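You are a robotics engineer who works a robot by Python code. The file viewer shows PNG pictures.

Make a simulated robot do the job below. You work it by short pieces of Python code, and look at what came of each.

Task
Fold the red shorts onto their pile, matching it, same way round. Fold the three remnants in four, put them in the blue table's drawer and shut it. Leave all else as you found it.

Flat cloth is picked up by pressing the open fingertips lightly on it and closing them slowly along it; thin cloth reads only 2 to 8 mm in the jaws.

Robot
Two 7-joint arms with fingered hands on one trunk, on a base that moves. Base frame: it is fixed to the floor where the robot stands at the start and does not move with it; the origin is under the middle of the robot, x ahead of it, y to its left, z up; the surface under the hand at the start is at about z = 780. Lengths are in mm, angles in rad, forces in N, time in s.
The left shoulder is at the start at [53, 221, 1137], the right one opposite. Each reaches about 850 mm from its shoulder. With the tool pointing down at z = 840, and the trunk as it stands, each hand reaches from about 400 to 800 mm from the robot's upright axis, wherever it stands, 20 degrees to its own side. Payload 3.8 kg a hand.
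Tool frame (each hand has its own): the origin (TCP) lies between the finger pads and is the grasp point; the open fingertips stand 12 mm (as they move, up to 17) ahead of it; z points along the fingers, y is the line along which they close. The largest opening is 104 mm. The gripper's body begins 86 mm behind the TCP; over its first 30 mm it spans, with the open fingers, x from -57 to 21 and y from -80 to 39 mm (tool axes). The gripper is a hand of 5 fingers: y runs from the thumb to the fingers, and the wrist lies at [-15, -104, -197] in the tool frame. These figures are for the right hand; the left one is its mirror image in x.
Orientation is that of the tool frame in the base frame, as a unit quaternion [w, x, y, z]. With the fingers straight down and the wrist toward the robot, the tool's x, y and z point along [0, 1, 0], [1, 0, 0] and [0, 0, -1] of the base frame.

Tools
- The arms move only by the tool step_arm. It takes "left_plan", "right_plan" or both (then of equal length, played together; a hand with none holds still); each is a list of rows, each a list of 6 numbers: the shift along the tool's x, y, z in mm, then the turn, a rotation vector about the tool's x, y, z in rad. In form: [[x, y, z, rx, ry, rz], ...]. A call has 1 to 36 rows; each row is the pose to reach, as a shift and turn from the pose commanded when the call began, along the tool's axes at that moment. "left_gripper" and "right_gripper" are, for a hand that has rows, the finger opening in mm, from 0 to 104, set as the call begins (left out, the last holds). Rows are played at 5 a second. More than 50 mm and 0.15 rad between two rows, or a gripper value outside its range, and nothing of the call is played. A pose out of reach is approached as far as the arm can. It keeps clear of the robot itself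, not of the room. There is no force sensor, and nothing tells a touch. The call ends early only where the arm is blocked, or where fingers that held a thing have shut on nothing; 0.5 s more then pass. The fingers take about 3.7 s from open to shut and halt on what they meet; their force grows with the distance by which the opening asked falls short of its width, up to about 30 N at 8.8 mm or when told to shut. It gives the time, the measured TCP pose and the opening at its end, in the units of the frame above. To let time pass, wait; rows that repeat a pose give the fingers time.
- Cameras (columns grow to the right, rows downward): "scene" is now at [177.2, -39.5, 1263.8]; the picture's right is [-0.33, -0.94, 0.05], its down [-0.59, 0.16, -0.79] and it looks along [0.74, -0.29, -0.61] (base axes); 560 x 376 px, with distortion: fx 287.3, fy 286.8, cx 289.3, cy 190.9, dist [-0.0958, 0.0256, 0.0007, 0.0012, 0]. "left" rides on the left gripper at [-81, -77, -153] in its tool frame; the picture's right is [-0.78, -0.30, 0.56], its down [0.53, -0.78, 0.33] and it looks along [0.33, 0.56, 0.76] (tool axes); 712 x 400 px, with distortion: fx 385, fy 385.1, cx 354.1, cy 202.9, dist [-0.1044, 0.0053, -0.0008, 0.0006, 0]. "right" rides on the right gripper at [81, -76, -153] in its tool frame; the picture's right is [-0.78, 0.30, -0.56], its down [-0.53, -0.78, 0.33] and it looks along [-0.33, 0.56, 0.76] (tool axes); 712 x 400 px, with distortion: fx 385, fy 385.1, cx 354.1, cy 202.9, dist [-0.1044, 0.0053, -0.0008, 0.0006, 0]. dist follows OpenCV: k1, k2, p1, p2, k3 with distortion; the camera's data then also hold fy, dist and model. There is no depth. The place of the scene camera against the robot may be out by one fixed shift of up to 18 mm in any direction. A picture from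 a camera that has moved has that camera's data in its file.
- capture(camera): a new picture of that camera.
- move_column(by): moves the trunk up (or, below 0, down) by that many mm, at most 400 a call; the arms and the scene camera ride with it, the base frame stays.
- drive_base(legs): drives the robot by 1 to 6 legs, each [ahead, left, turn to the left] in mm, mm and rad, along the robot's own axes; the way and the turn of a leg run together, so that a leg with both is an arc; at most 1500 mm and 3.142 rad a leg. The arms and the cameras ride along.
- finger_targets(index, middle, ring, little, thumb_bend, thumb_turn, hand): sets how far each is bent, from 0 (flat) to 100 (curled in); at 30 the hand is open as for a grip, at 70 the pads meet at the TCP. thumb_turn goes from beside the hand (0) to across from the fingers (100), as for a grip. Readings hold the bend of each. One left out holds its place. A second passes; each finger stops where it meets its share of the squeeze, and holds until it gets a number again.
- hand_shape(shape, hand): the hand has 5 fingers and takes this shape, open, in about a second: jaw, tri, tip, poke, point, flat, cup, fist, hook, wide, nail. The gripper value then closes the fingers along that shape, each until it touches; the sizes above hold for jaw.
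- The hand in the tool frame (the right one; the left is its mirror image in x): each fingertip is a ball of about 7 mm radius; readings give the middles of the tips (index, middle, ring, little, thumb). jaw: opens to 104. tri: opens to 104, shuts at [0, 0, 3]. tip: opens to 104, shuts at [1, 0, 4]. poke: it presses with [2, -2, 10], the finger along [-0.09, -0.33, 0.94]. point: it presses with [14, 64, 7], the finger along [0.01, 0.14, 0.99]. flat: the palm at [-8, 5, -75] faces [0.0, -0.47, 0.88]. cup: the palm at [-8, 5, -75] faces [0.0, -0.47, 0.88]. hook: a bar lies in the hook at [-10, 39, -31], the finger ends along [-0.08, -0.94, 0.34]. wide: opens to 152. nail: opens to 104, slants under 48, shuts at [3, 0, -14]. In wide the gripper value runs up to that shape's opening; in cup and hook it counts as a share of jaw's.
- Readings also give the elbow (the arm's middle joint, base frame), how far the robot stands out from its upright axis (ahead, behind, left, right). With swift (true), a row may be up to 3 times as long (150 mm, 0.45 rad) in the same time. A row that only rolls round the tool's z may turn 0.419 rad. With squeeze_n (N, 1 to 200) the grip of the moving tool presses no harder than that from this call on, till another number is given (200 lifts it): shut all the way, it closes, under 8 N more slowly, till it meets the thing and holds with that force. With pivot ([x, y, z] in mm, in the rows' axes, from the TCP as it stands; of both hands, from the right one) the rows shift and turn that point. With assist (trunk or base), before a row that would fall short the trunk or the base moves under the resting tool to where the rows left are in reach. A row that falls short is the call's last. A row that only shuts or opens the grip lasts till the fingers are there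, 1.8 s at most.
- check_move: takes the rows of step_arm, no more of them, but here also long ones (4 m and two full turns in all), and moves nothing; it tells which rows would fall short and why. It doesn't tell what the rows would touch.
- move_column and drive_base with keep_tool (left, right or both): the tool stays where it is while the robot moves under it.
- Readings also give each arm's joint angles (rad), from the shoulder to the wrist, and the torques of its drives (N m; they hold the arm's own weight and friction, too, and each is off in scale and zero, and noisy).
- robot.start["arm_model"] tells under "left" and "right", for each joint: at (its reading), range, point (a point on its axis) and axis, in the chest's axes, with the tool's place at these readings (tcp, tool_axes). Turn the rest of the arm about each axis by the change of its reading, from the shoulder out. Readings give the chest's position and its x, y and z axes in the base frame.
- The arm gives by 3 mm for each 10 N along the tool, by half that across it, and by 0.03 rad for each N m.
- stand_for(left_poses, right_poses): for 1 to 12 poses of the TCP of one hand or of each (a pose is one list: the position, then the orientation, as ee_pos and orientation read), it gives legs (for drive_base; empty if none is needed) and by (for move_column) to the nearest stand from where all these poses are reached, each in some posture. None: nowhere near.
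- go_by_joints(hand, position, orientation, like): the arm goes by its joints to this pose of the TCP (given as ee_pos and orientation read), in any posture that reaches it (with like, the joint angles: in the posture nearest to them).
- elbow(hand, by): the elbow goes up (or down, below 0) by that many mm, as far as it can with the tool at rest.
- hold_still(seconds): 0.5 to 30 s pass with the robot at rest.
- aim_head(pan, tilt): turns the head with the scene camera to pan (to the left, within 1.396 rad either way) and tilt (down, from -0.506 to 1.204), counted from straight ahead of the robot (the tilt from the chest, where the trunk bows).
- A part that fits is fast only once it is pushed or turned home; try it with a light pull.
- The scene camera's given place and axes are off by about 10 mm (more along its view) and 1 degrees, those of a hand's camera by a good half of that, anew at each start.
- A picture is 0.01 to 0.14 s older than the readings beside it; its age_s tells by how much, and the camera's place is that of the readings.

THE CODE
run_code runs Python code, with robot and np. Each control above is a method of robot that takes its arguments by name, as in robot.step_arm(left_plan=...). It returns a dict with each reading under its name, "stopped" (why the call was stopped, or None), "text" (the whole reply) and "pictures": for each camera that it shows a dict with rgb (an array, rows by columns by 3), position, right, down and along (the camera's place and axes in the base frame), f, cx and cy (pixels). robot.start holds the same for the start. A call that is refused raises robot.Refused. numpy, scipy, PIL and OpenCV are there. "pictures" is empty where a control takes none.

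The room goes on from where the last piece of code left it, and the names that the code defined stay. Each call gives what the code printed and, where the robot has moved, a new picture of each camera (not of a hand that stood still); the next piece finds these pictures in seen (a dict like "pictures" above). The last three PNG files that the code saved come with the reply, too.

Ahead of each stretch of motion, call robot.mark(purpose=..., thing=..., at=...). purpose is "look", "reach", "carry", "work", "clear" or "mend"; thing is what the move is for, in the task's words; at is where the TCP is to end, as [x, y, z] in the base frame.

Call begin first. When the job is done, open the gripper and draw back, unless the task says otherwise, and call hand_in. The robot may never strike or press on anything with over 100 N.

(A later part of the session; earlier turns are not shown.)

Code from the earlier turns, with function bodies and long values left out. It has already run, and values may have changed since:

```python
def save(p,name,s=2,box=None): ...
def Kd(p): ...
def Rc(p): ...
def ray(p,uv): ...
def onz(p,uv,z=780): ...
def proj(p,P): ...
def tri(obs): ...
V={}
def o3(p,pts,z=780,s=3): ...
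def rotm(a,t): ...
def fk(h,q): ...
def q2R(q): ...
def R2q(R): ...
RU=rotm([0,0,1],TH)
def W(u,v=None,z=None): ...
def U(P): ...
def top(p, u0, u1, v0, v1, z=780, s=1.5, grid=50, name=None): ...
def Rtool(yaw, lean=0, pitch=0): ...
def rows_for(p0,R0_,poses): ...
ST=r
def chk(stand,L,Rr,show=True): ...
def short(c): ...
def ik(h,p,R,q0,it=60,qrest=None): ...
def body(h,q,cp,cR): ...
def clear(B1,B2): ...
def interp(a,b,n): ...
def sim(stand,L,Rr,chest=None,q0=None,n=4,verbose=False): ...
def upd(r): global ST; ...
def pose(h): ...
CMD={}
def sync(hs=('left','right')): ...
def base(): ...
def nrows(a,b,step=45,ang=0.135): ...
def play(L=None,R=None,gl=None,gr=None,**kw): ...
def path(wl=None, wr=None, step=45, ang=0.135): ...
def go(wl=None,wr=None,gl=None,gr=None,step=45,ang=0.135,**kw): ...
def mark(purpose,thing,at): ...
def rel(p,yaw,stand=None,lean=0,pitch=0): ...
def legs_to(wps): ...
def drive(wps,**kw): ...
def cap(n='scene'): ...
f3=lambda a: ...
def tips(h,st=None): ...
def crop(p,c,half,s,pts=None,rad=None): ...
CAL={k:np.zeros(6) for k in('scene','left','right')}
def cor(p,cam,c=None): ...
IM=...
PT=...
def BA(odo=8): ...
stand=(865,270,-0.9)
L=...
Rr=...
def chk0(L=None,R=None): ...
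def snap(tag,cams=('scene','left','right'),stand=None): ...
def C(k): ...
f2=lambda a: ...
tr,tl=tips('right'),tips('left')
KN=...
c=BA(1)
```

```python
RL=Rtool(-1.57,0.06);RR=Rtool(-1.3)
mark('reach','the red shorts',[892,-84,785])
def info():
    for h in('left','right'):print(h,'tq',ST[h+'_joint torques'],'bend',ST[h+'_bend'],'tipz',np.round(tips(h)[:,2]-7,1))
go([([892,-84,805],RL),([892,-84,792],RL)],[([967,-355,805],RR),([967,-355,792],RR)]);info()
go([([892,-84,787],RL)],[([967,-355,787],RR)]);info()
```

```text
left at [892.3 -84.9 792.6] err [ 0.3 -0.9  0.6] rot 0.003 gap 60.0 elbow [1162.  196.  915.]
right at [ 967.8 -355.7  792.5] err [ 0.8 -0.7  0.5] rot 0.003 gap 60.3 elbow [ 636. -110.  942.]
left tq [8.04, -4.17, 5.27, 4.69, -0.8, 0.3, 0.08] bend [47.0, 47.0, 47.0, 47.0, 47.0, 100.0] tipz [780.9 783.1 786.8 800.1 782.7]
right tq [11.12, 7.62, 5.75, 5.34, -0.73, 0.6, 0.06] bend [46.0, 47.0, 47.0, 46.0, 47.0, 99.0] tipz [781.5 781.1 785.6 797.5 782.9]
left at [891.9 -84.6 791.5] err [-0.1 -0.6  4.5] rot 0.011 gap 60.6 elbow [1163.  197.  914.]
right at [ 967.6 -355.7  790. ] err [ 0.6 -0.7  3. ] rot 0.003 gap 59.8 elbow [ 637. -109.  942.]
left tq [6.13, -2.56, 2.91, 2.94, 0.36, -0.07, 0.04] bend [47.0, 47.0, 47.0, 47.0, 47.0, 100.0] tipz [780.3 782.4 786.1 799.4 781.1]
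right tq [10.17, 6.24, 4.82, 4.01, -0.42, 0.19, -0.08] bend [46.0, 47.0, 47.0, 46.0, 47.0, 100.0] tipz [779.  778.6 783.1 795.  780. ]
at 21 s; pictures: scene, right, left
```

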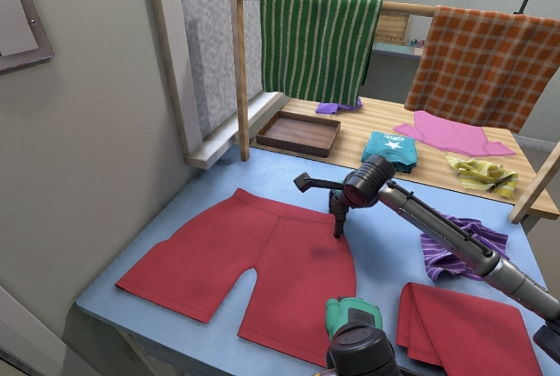

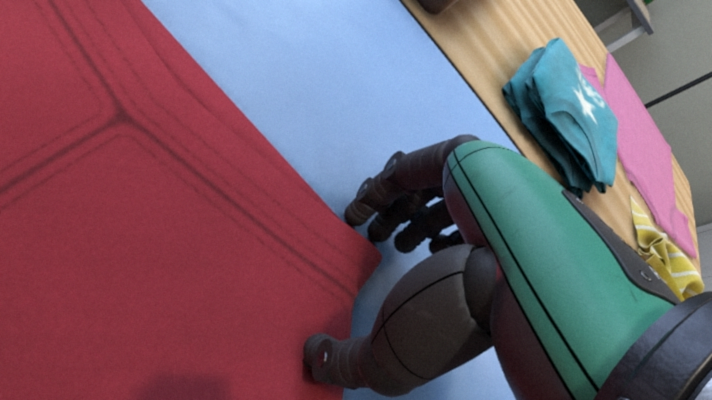

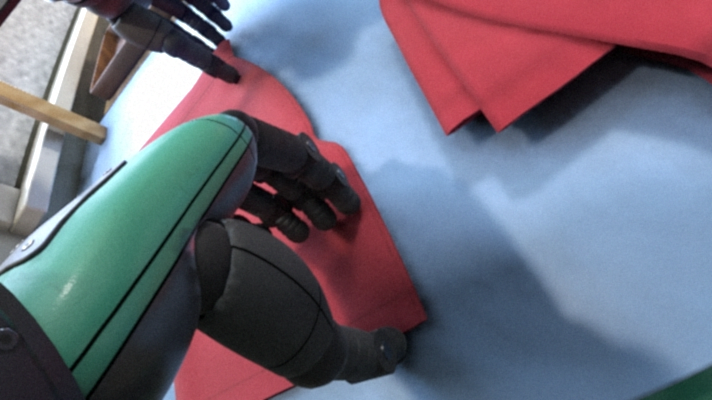

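```python
mark('work','the red shorts',[892,-84,789])
play([([892,-84,789.5],RL)]*11,[([967,-355,788.5],RR)]*11,gl=0,gr=0);info()
snap('g');save(IM['lg'][0],'a.png',3,(200,100,560,400));save(IM['rg'][0],'b.png',3,(160,100,520,400))
```

```text
left at [892.3 -86.2 793. ] err [ 0.3 -2.2  3.5] rot 0.010 gap 3.8 elbow [1162.  197.  915.]
right at [ 967.8 -354.5  789.9] err [0.8 0.5 1.4] rot 0.005 gap 9.4 elbow [ 637. -109.  942.]
left tq [5.85, -3.36, 2.37, 3.93, 1.21, -0.13, 0.02] bend [59.0, 66.0, 71.0, 72.0, 70.0, 100.0] tipz [781.2 782.8 786.6 800.5 781.8]
right tq [10.57, 7.68, 5.58, 4.09, -0.89, 0.6, 0.01] bend [72.0, 72.0, 72.0, 72.0, 58.0, 100.0] tipz [780.1 780.  782.4 794.8 780.5]
at 25 s; pictures: scene, right, left, a.png, b.png
```

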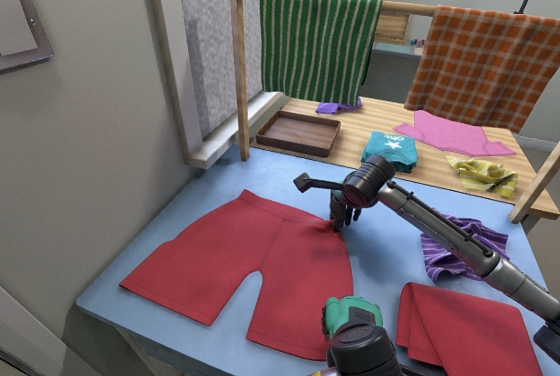

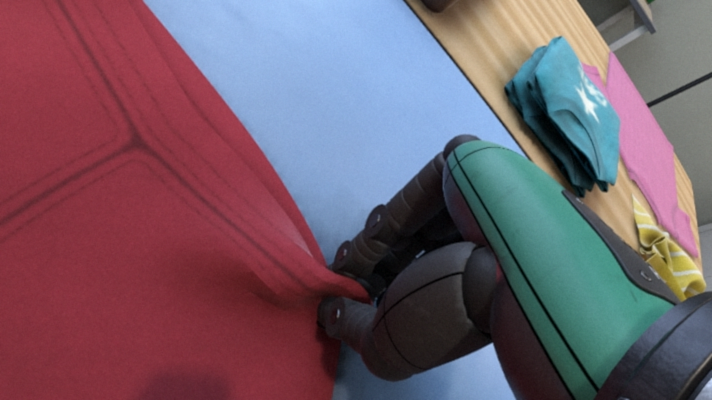

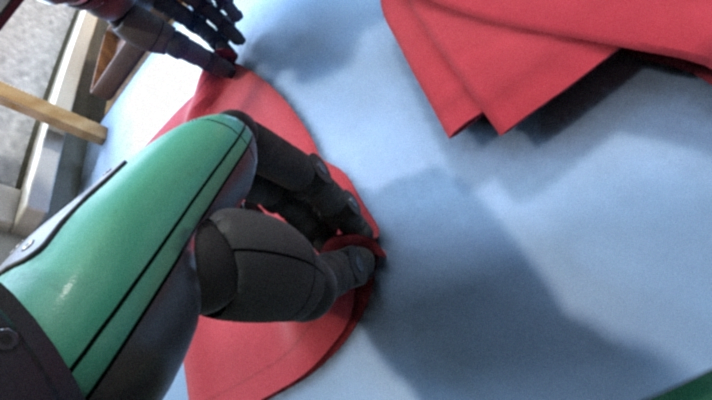

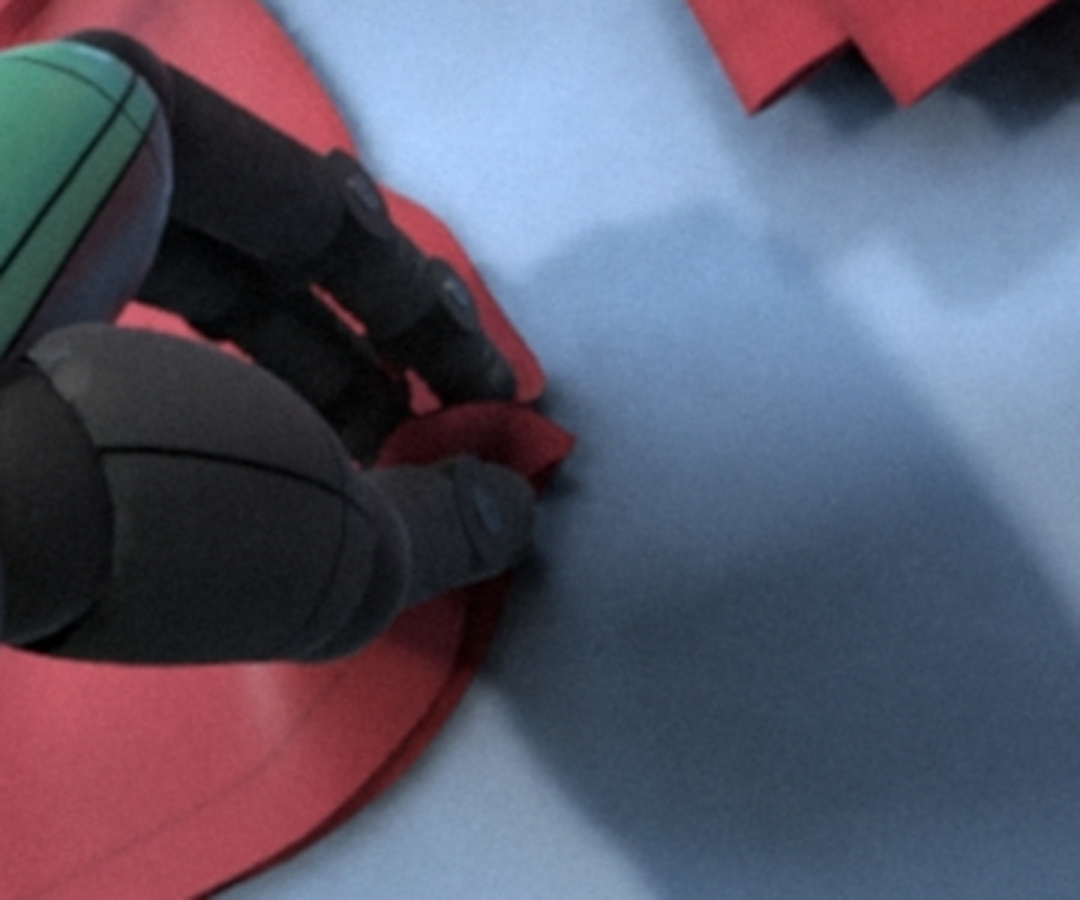

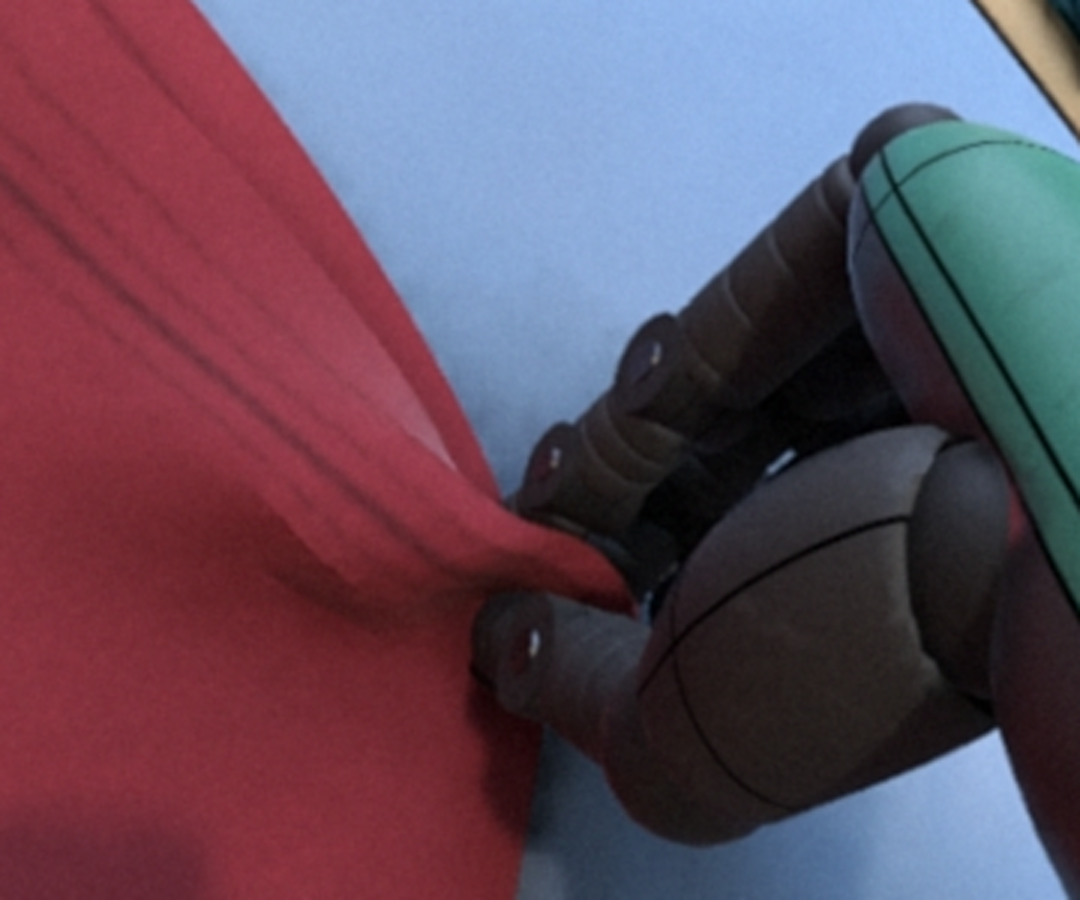

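```python
top(C('sg'),800,1400,-460,20,z=783,s=2,name='a.png');top(C('sf'),800,1400,-460,20,z=783,s=2,name='b.png')
for h in('left','right'):print(U(tips(h)))
```

```text
[[ 887.53 -106.52  788.18]
 [ 903.31  -96.93  789.81]
 [ 920.85  -85.41  793.64]
 [ 934.7   -88.23  807.48]
 [ 892.36  -80.79  788.75]]
[[ 972.49 -350.19  787.11]
 [ 957.36 -357.73  787.01]
 [ 941.71 -362.31  789.43]
 [ 927.56 -368.07  801.84]
 [ 960.46 -328.63  787.52]]
at 25 s; pictures: a.png, b.png
```

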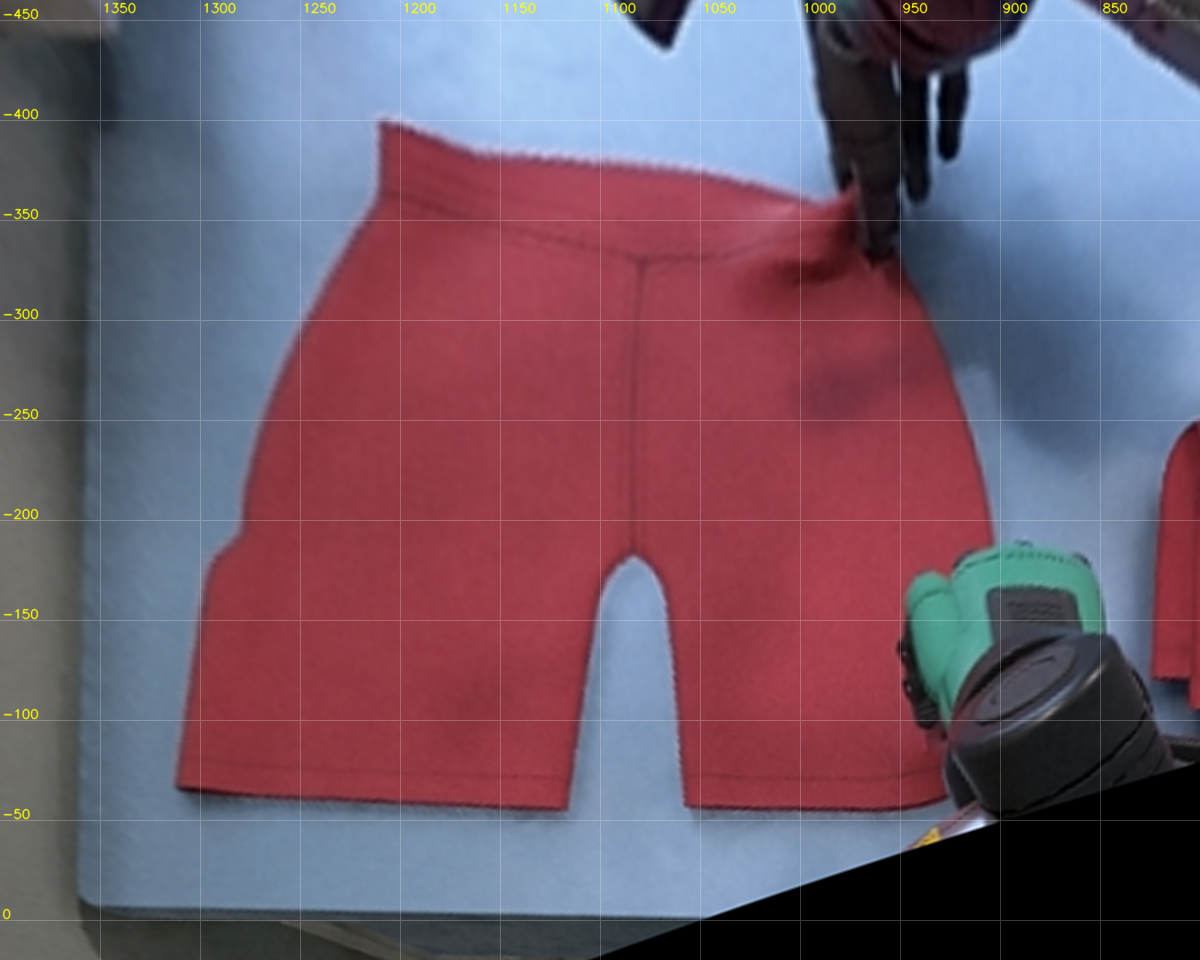

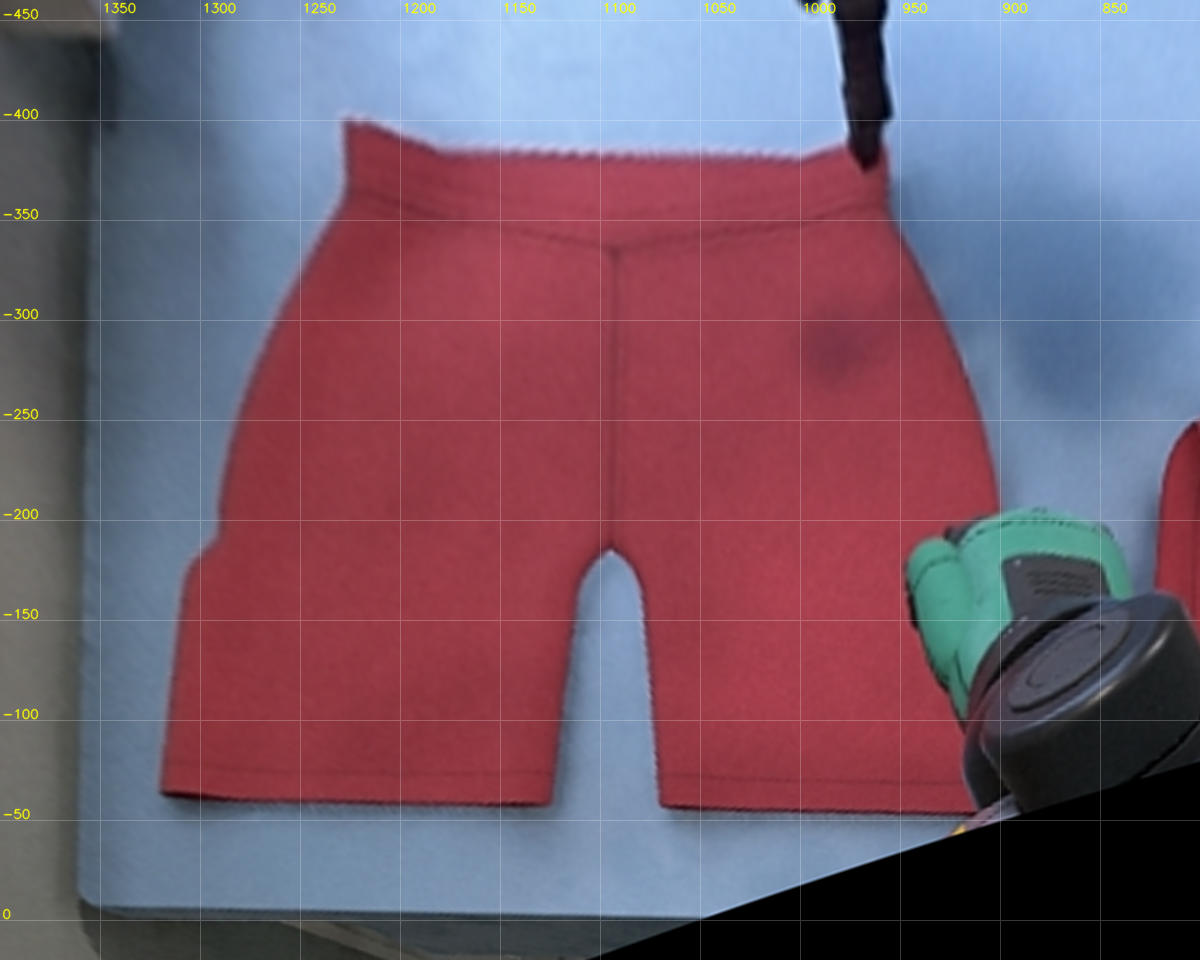

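```python
def arcL(t): return ([1083-191*np.cos(t),-85-2*t/np.pi,792+168*np.sin(t)],Rtool(-1.57,0.06))
def arcR(t): return ([1081-114*np.cos(t),-355-4*t/np.pi,790+104*np.sin(t)],Rtool(-1.3,0))
ts=np.radians(np.linspace(0,110,15)[1:])
mark('work','the red shorts',arcL(ts[-1])[0])
play([arcL(t) for t in ts],[arcR(t) for t in ts]);info()
snap('h');save(IM['sh'][0],'a.png',3)
```

```text
STOPPED: stopped in row 11 (left hand): the arm was blocked; the commanded pose is now the measured one
left at [1013.1  -89.8  953. ] err [-135.2   -3.5    3.1] rot 0.012 gap 3.5 elbow [1270.  186. 1016.]
right at [1040.2 -356.4  888.9] err [-79.8   1.    1.2] rot 0.010 gap 0.0 elbow [ 722. -143.  961.]
time: 27.3
left_ee_pos: [1015.7, 53.5, 953.0]
left_orientation: [0.001, 0.997, 0.067, 0.033]
left_finger_gap: 3.5
left_shape: jaw
left_bend: [63.0, 65.0, 69.0, 70.0, 70.0, 100.0]
left_fingertips: [[-5.8, 16.2, 4.5], [10.7, 13.4, 4.7], [28.2, 8.0, 0.6], [43.3, 9.9, -11.8], [-1.1, 2.2, 1.0]]
left_joint angles: [1.25, 0.248, -1.185, 2.136, 0.7, -1.682, 0.869]
left_joint torques: [6.84, 1.46, 8.46, 2.86, -0.32, 0.13, 0.03]
left_elbow: [1231.1, 363.0, 1016.1]
right_ee_pos: [1080.0, -206.7, 888.9]
right_orientation: [-0.005, 0.979, 0.204, 0.001]
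right_finger_gap: 0.0
right_shape: jaw
right_bend: [72
left tq [6.84, 1.46, 8.46, 2.86, -0.32, 0.13, 0.03] bend [63.0, 65.0, 69.0, 70.0, 70.0, 100.0] tipz [941.2 942.1 947.3 960.7 944.9]
right tq [14.1, 4.89, 5.86, 4.21, -1.2, 0.85, 0.01] bend [72.0, 73.0, 72.0, 72.0, 59.0, 100.0] tipz [879.2 879.7 881.6 893.4 880.4]
at 28 s; pictures: scene, right, left, a.png
```

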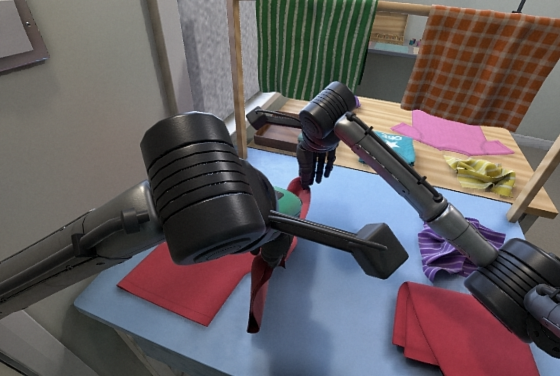

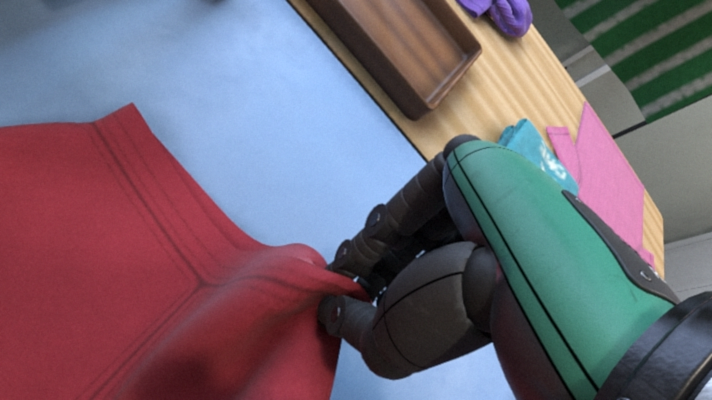

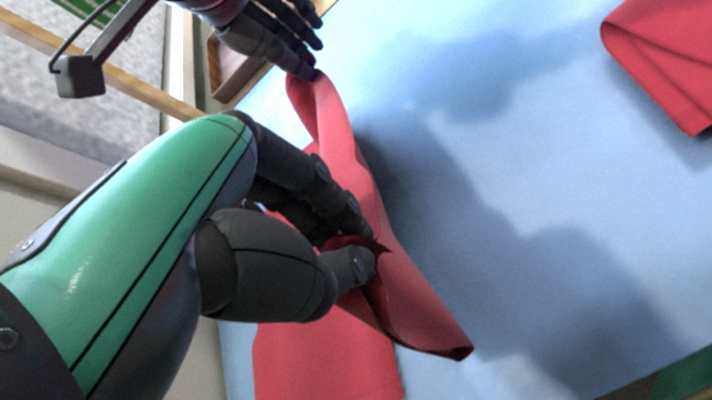

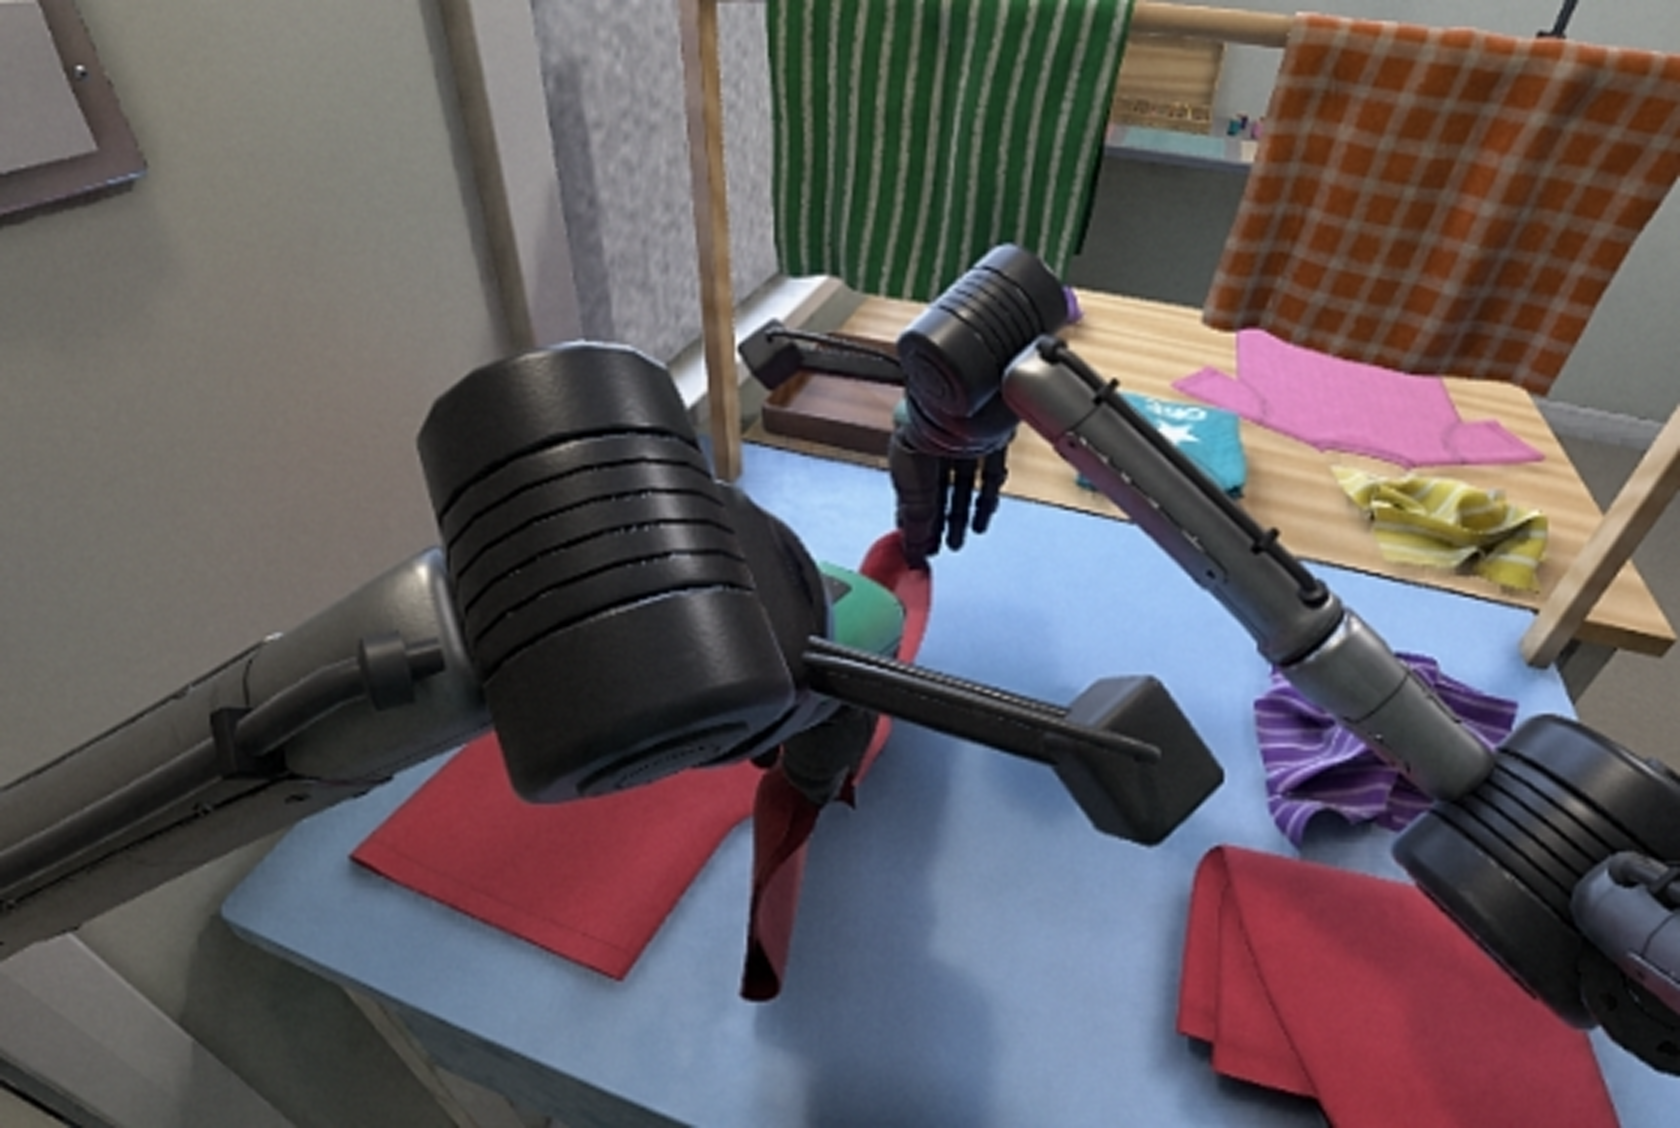

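```python
def chest(stand=None):
    cp=U(ST['chest position']);cR=RU.T@np.array(ST['chest axes']).T
    if stand is None: return cp,cR
    b=base();Rz=rotm([0,0,1],stand[2]-b[2])
    return np.array([stand[0],stand[1],0])+Rz@(cp-[b[0],b[1],0]),Rz@cR
def family(h,ps,stand=None,n=14,step=0.12):
    cp,cR=chest(stand);p,R=cR.T@(np.array(ps[0],float)-cp),cR.T@ps[1]
    q0,e,_=ik(h,p,R,ST[h+'_joint angles'],200);out=[]
    for sg in(-1,1):
        q=q0.copy();nv=None
        for k in range(n):
            t,Rt,P,A=fk(h,q);J=np.vstack([(np.cross(A,t-P)/300).T,A.T]);v=np.linalg.svd(J)[2][-1]
            if nv is None: v=v*np.sign(v[2])*sg
            else: v=v*np.sign(v@nv)
            nv=v;q,e,er=ik(h,p,R,q+step*v)
            if e>2 or er>0.02:break
            out.append((sg*(k+1),cR@fk(h,q)[2][3]+cp,q.copy()))
    return sorted(out,key=lambda a:a[0])
for stand in[None,(820,275,-0.72)]:
  for deg in(70,110,150,180):
    f=family('left',arcL(np.radians(deg)),stand)
    print(stand,deg,[(tuple(np.round(e).astype(int).tolist()),round(q[1],2).item(),round(q[5],2).item()) for k,e,q in f[::5]])
print(chk0(None,[arcR(np.pi)]))
print(family('right',arcR(np.pi),(820,275,-0.72))[10])
```

```text
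None 70 [((1262, 198, 1282), 0.27, -0.94), ((1299, 191, 1187), 0.36, -1.23), ((1297, 189, 1089), 0.35, -1.5), ((1246, 193, 982), 0.21, -1.76), ((1171, 201, 919), 0.01, -1.9), ((1080, 212, 888), -0.22, -1.95)]
None 110 [((1327, 280, 1245), 0.64, -0.84), ((1347, 283, 1166), 0.72, -1.09), ((1343, 279, 1088), 0.69, -1.31), ((1302, 267, 993), 0.52, -1.57), ((1234, 249, 928), 0.26, -1.77), ((1146, 226, 892), -0.04, -1.9)]
None 150 [((1347, 306, 1202), 0.76, -0.63), ((1357, 324, 1136), 0.86, -0.84), ((1350, 332, 1072), 0.86, -1.03), ((1318, 330, 992), 0.72, -1.26), ((1262, 312, 927), 0.48, -1.46), ((1183, 278, 884), 0.16, -1.63)]
None 180 [((1346, 282, 1173), 0.69, -0.45), ((1354, 314, 1112), 0.82, -0.65), ((1345, 333, 1053), 0.85, -0.82), ((1313, 345, 980), 0.75, -1.02), ((1260, 339, 920), 0.54, -1.21), ((1183, 311, 875), 0.23, -1.37)]
(820, 275, -0.72) 70 [((1207, 253, 1285), 0.15, -0.77), ((1248, 253, 1193), 0.25, -1.08), ((1248, 251, 1096), 0.24, -1.35), ((1199, 246, 990), 0.11, -1.63), ((1123, 242, 929), -0.09, -1.79), ((1031, 238, 902), -0.32, -1.86)]
(820, 275, -0.72) 110 [((1255, 311, 1258), 0.41, -0.67), ((1282, 319, 1177), 0.5, -0.95), ((1280, 317, 1095), 0.49, -1.2), ((1239, 300, 1001), 0.33, -1.48), ((1174, 274, 941), 0.09, -1.68), ((1091, 242, 914), -0.19, -1.81)]
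(820, 275, -0.72) 150 [((1272, 315, 1214), 0.45, -0.49), ((1289, 337, 1145), 0.57, -0.74), ((1284, 345, 1074), 0.58, -0.97), ((1249, 337, 993), 0.45, -1.23), ((1194, 311, 937), 0.23, -1.43), ((1123, 271, 908), -0.06, -1.57)]
(820, 275, -0.72) 180 [((1270, 288, 1177), 0.37, -0.31), ((1284, 322, 1115), 0.51, -0.55), ((1276, 341, 1051), 0.55, -0.77), ((1240, 344, 977), 0.46, -1.02), ((1188, 328, 925), 0.27, -1.2), ((1122, 292, 896), -0.01, -1.35)]
OK
(-4, array([ 842.57, -152.82, 1005.64]), array([ 1.18,  0.39, -0.99,  0.99,  0.39, -1.25,  1.13]))
at 28 s; pictures: scene
```

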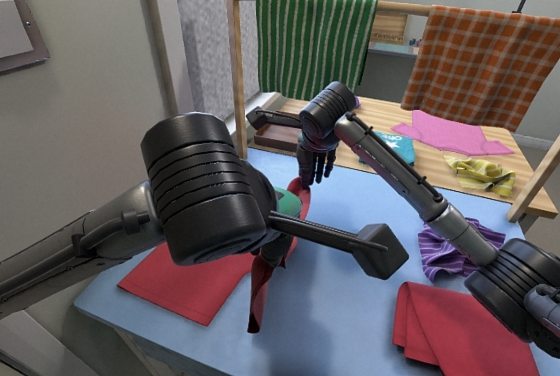

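```python
mark('mend','the red shorts',pose('left')[0])
drive([(795,278,-0.69)],keep_tool='both')
print(pose('left')[0],pose('right')[0],U(ST['left_elbow']),U(ST['right_elbow']),ST['left_joint angles'],ST['left_finger_gap'],ST['right_finger_gap'])
ts=np.radians(np.linspace(70,180,9)[1:])
print(chk0([arcL(t) for t in ts],[arcR(t) for t in ts]))
snap('i',stand=3);save(IM['si'][0],'a.png',3)
```

```text
base [800.29 281.43  -0.68] stands out [640.0, 390.0, 330.0, 470.0]
[1020.24  -88.86  951.6 ] [1046.96 -354.55  888.2 ] [1201.86  262.81 1023.  ] [ 714.35 -161.09  965.8 ] [1.283, 0.157, -1.178, 1.925, 0.785, -1.511, 0.614] 3.5 0.0
OK
at 31 s; pictures: scene, right, left, a.png
```

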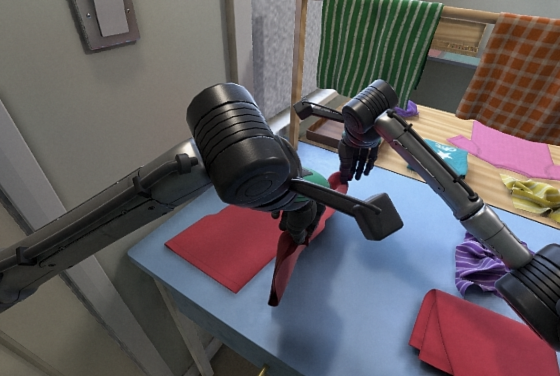

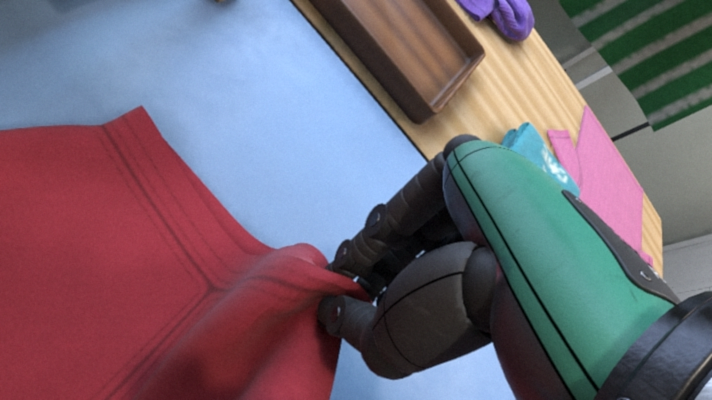

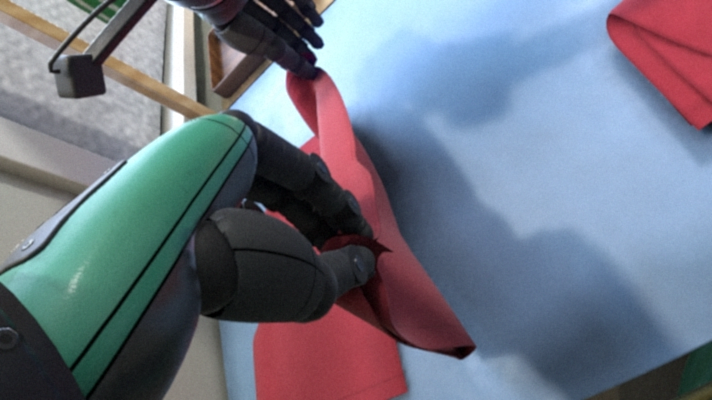

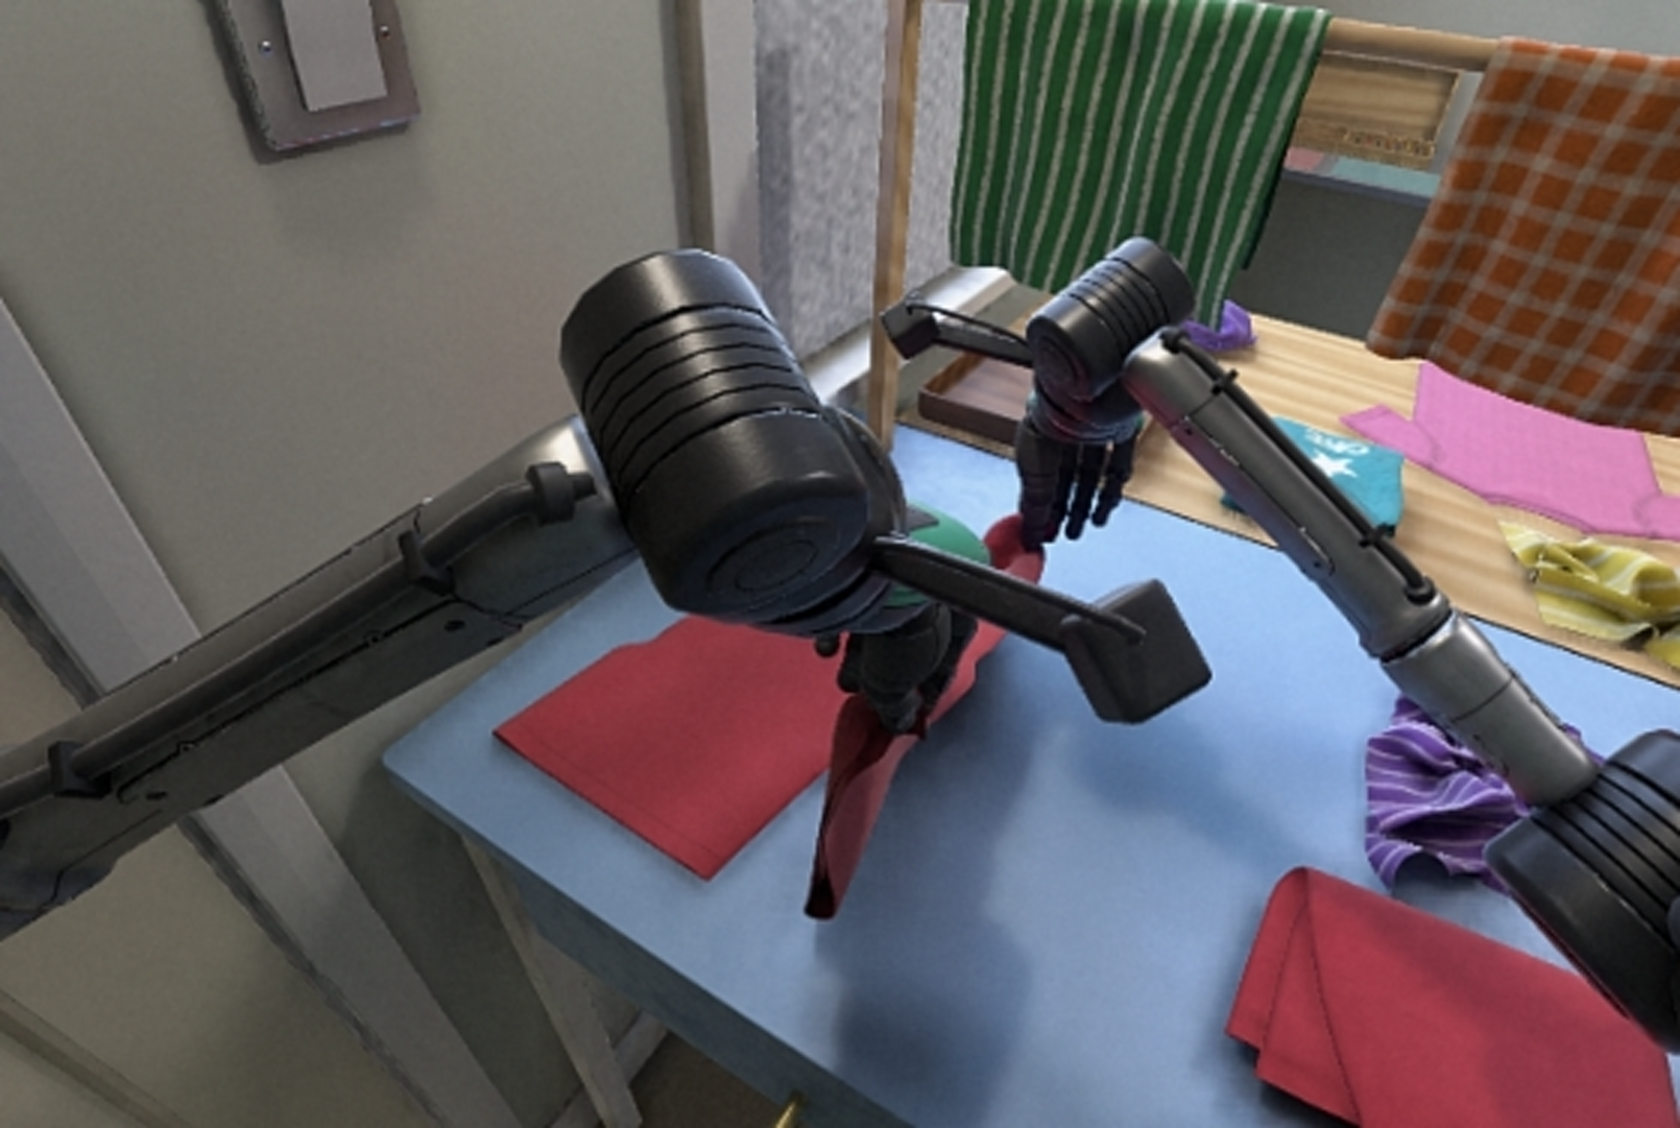

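```python
def arcL(t): return ([1078-180*np.cos(t),-87,800+160*np.sin(t)],Rtool(-1.57,0.06))
def arcR(t): return ([1076-104*np.cos(t),-356,798+96*np.sin(t)],Rtool(-1.3,0))
ts=np.radians(np.linspace(72,125,7)[1:])
mark('work','the red shorts',arcL(ts[-1])[0])
play([arcL(t) for t in ts],[arcR(t) for t in ts]);print(ST['left_joint angles'])
snap('j',stand=3);save(IM['sj'][0],'a.png',3)
```

```text
left at [1179.2  -88.3  931.1] err [-2.  -1.3  0. ] rot 0.011 gap 3.5 elbow [1234.  325. 1021.]
right at [1137.1 -354.   876.9] err [1.5 2.  0.3] rot 0.003 gap 0.0 elbow [ 799. -150.  978.]
[1.239, 0.389, -1.037, 1.726, 0.953, -1.314, 0.213]
at 33 s; pictures: scene, right, left, a.png
```

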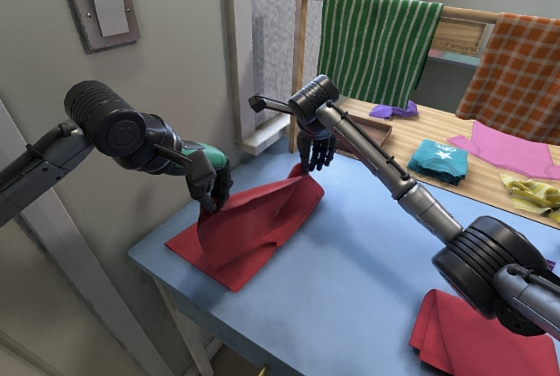

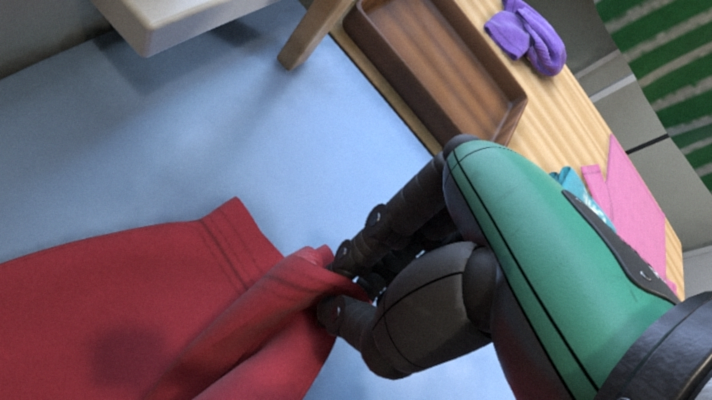

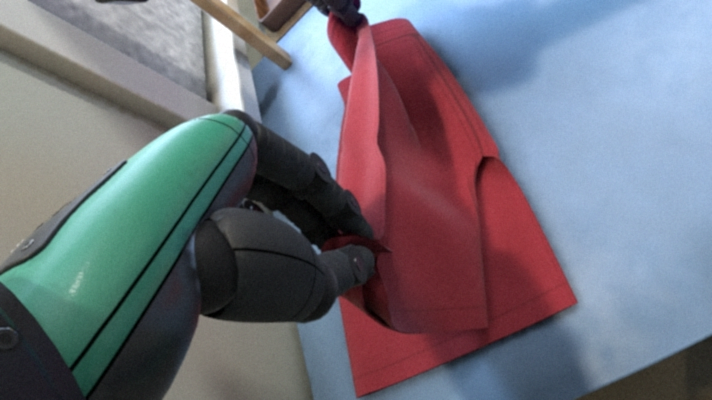

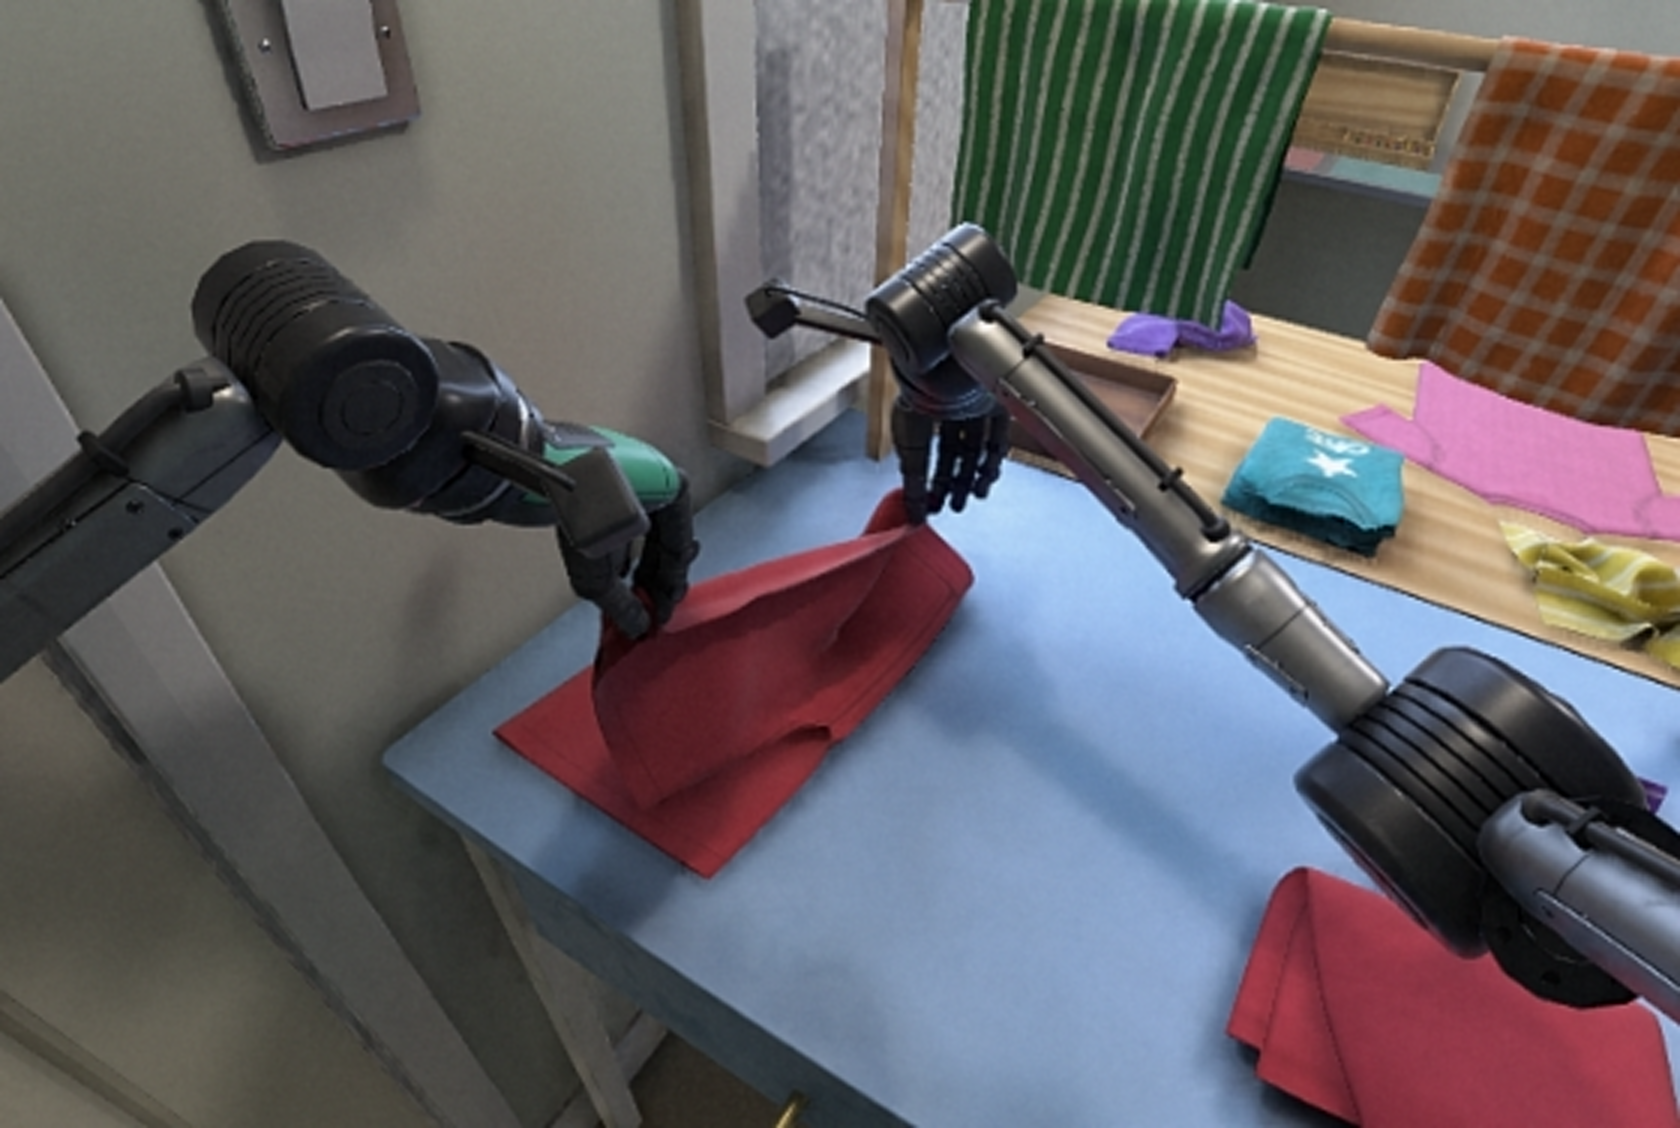

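```python
def T(*obs):
    X,e=tri([(C(k),uv) for k,uv in obs]);return np.round(U(X),1),e
def Z(k,uv,z=783): return np.round(U(onz(C(k),uv,z)),1)
print('inner top',T(('sj',f3((648,810))),('lj',(487,328))))
print('inner bottom',T(('sj',f3((708,879))),('lj',(577,302))))
print('outer bottom',T(('sj',f3((494,734))),('lj',(357,397))))
print('crotch',T(('sj',f3((830,735))),('lj',(490,157))))
print('waist fold',T(('sj',f3((972,574))),('lj',(408,20))))
print('waist L',Z('rj',(237,197),790))
save(IM['lj'][0],'a.png',3,(280,0,640,400))
```

```text
inner top (array([1177.3,  -68.8,  788.3]), [2.6, 2.6])
inner bottom (array([1117.9,  -55.8,  779.4]), [0.0, 0.0])
outer bottom (array([1314.3,  -66.2,  777.5]), [0.7, 0.7])
crotch (array([1111.6, -183.8,  786.3]), [0.3, 0.3])
waist fold (array([1096.8, -382.7,  795.2]), [2.1, 2.1])
waist L [[1204.7 -386.2  790. ]]
at 33 s; pictures: a.png
```

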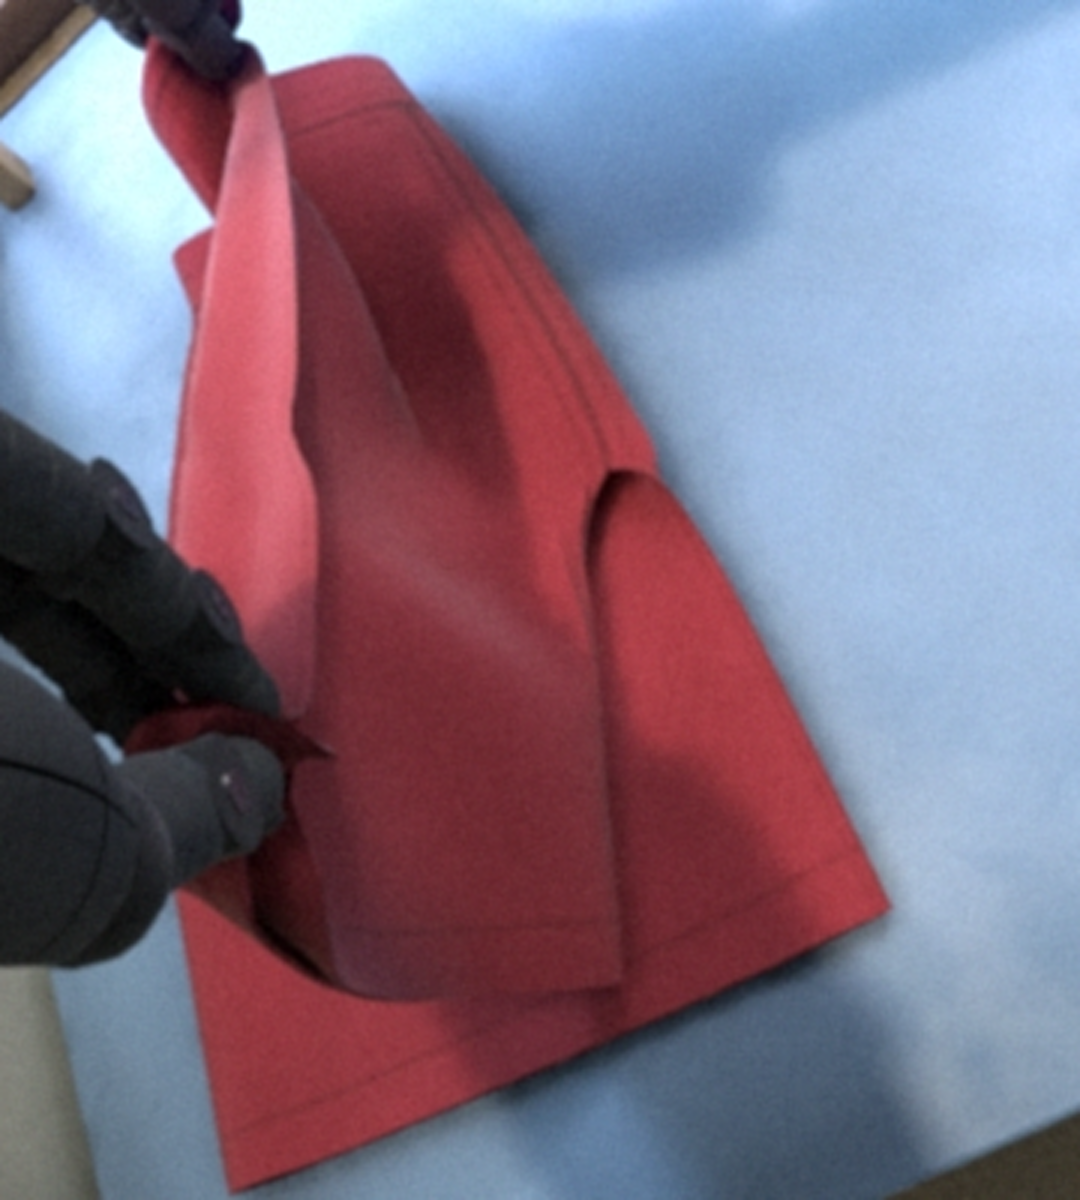

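```python
RL=Rtool(-1.57,0.06);RR=Rtool(-1.3)
mark('mend','the red shorts',[1110,-87,905])
go([([1150,-87,945],RL),([1100,-87,947],RL),([1100,-87,930],RL),([1112,-87,905],RL)],[([1110,-356,886],RR),([1080,-356,888],RR),([1080,-356,880],RR),([1088,-356,866],RR)],step=20)
snap('k',stand=3);save(IM['sk'][0],'a.png',3);save(IM['lk'][0],'b.png',3,(280,0,640,400))
```

```text
left at [1110.8  -88.1  906.1] err [-1.2 -1.1  1.1] rot 0.009 gap 3.5 elbow [1221.  313. 1005.]
right at [1087.4 -355.5  866.2] err [-0.6  0.5  0.2] rot 0.003 gap 0.0 elbow [ 751. -153.  961.]
at 35 s; pictures: scene, right, left, a.png, b.png
```

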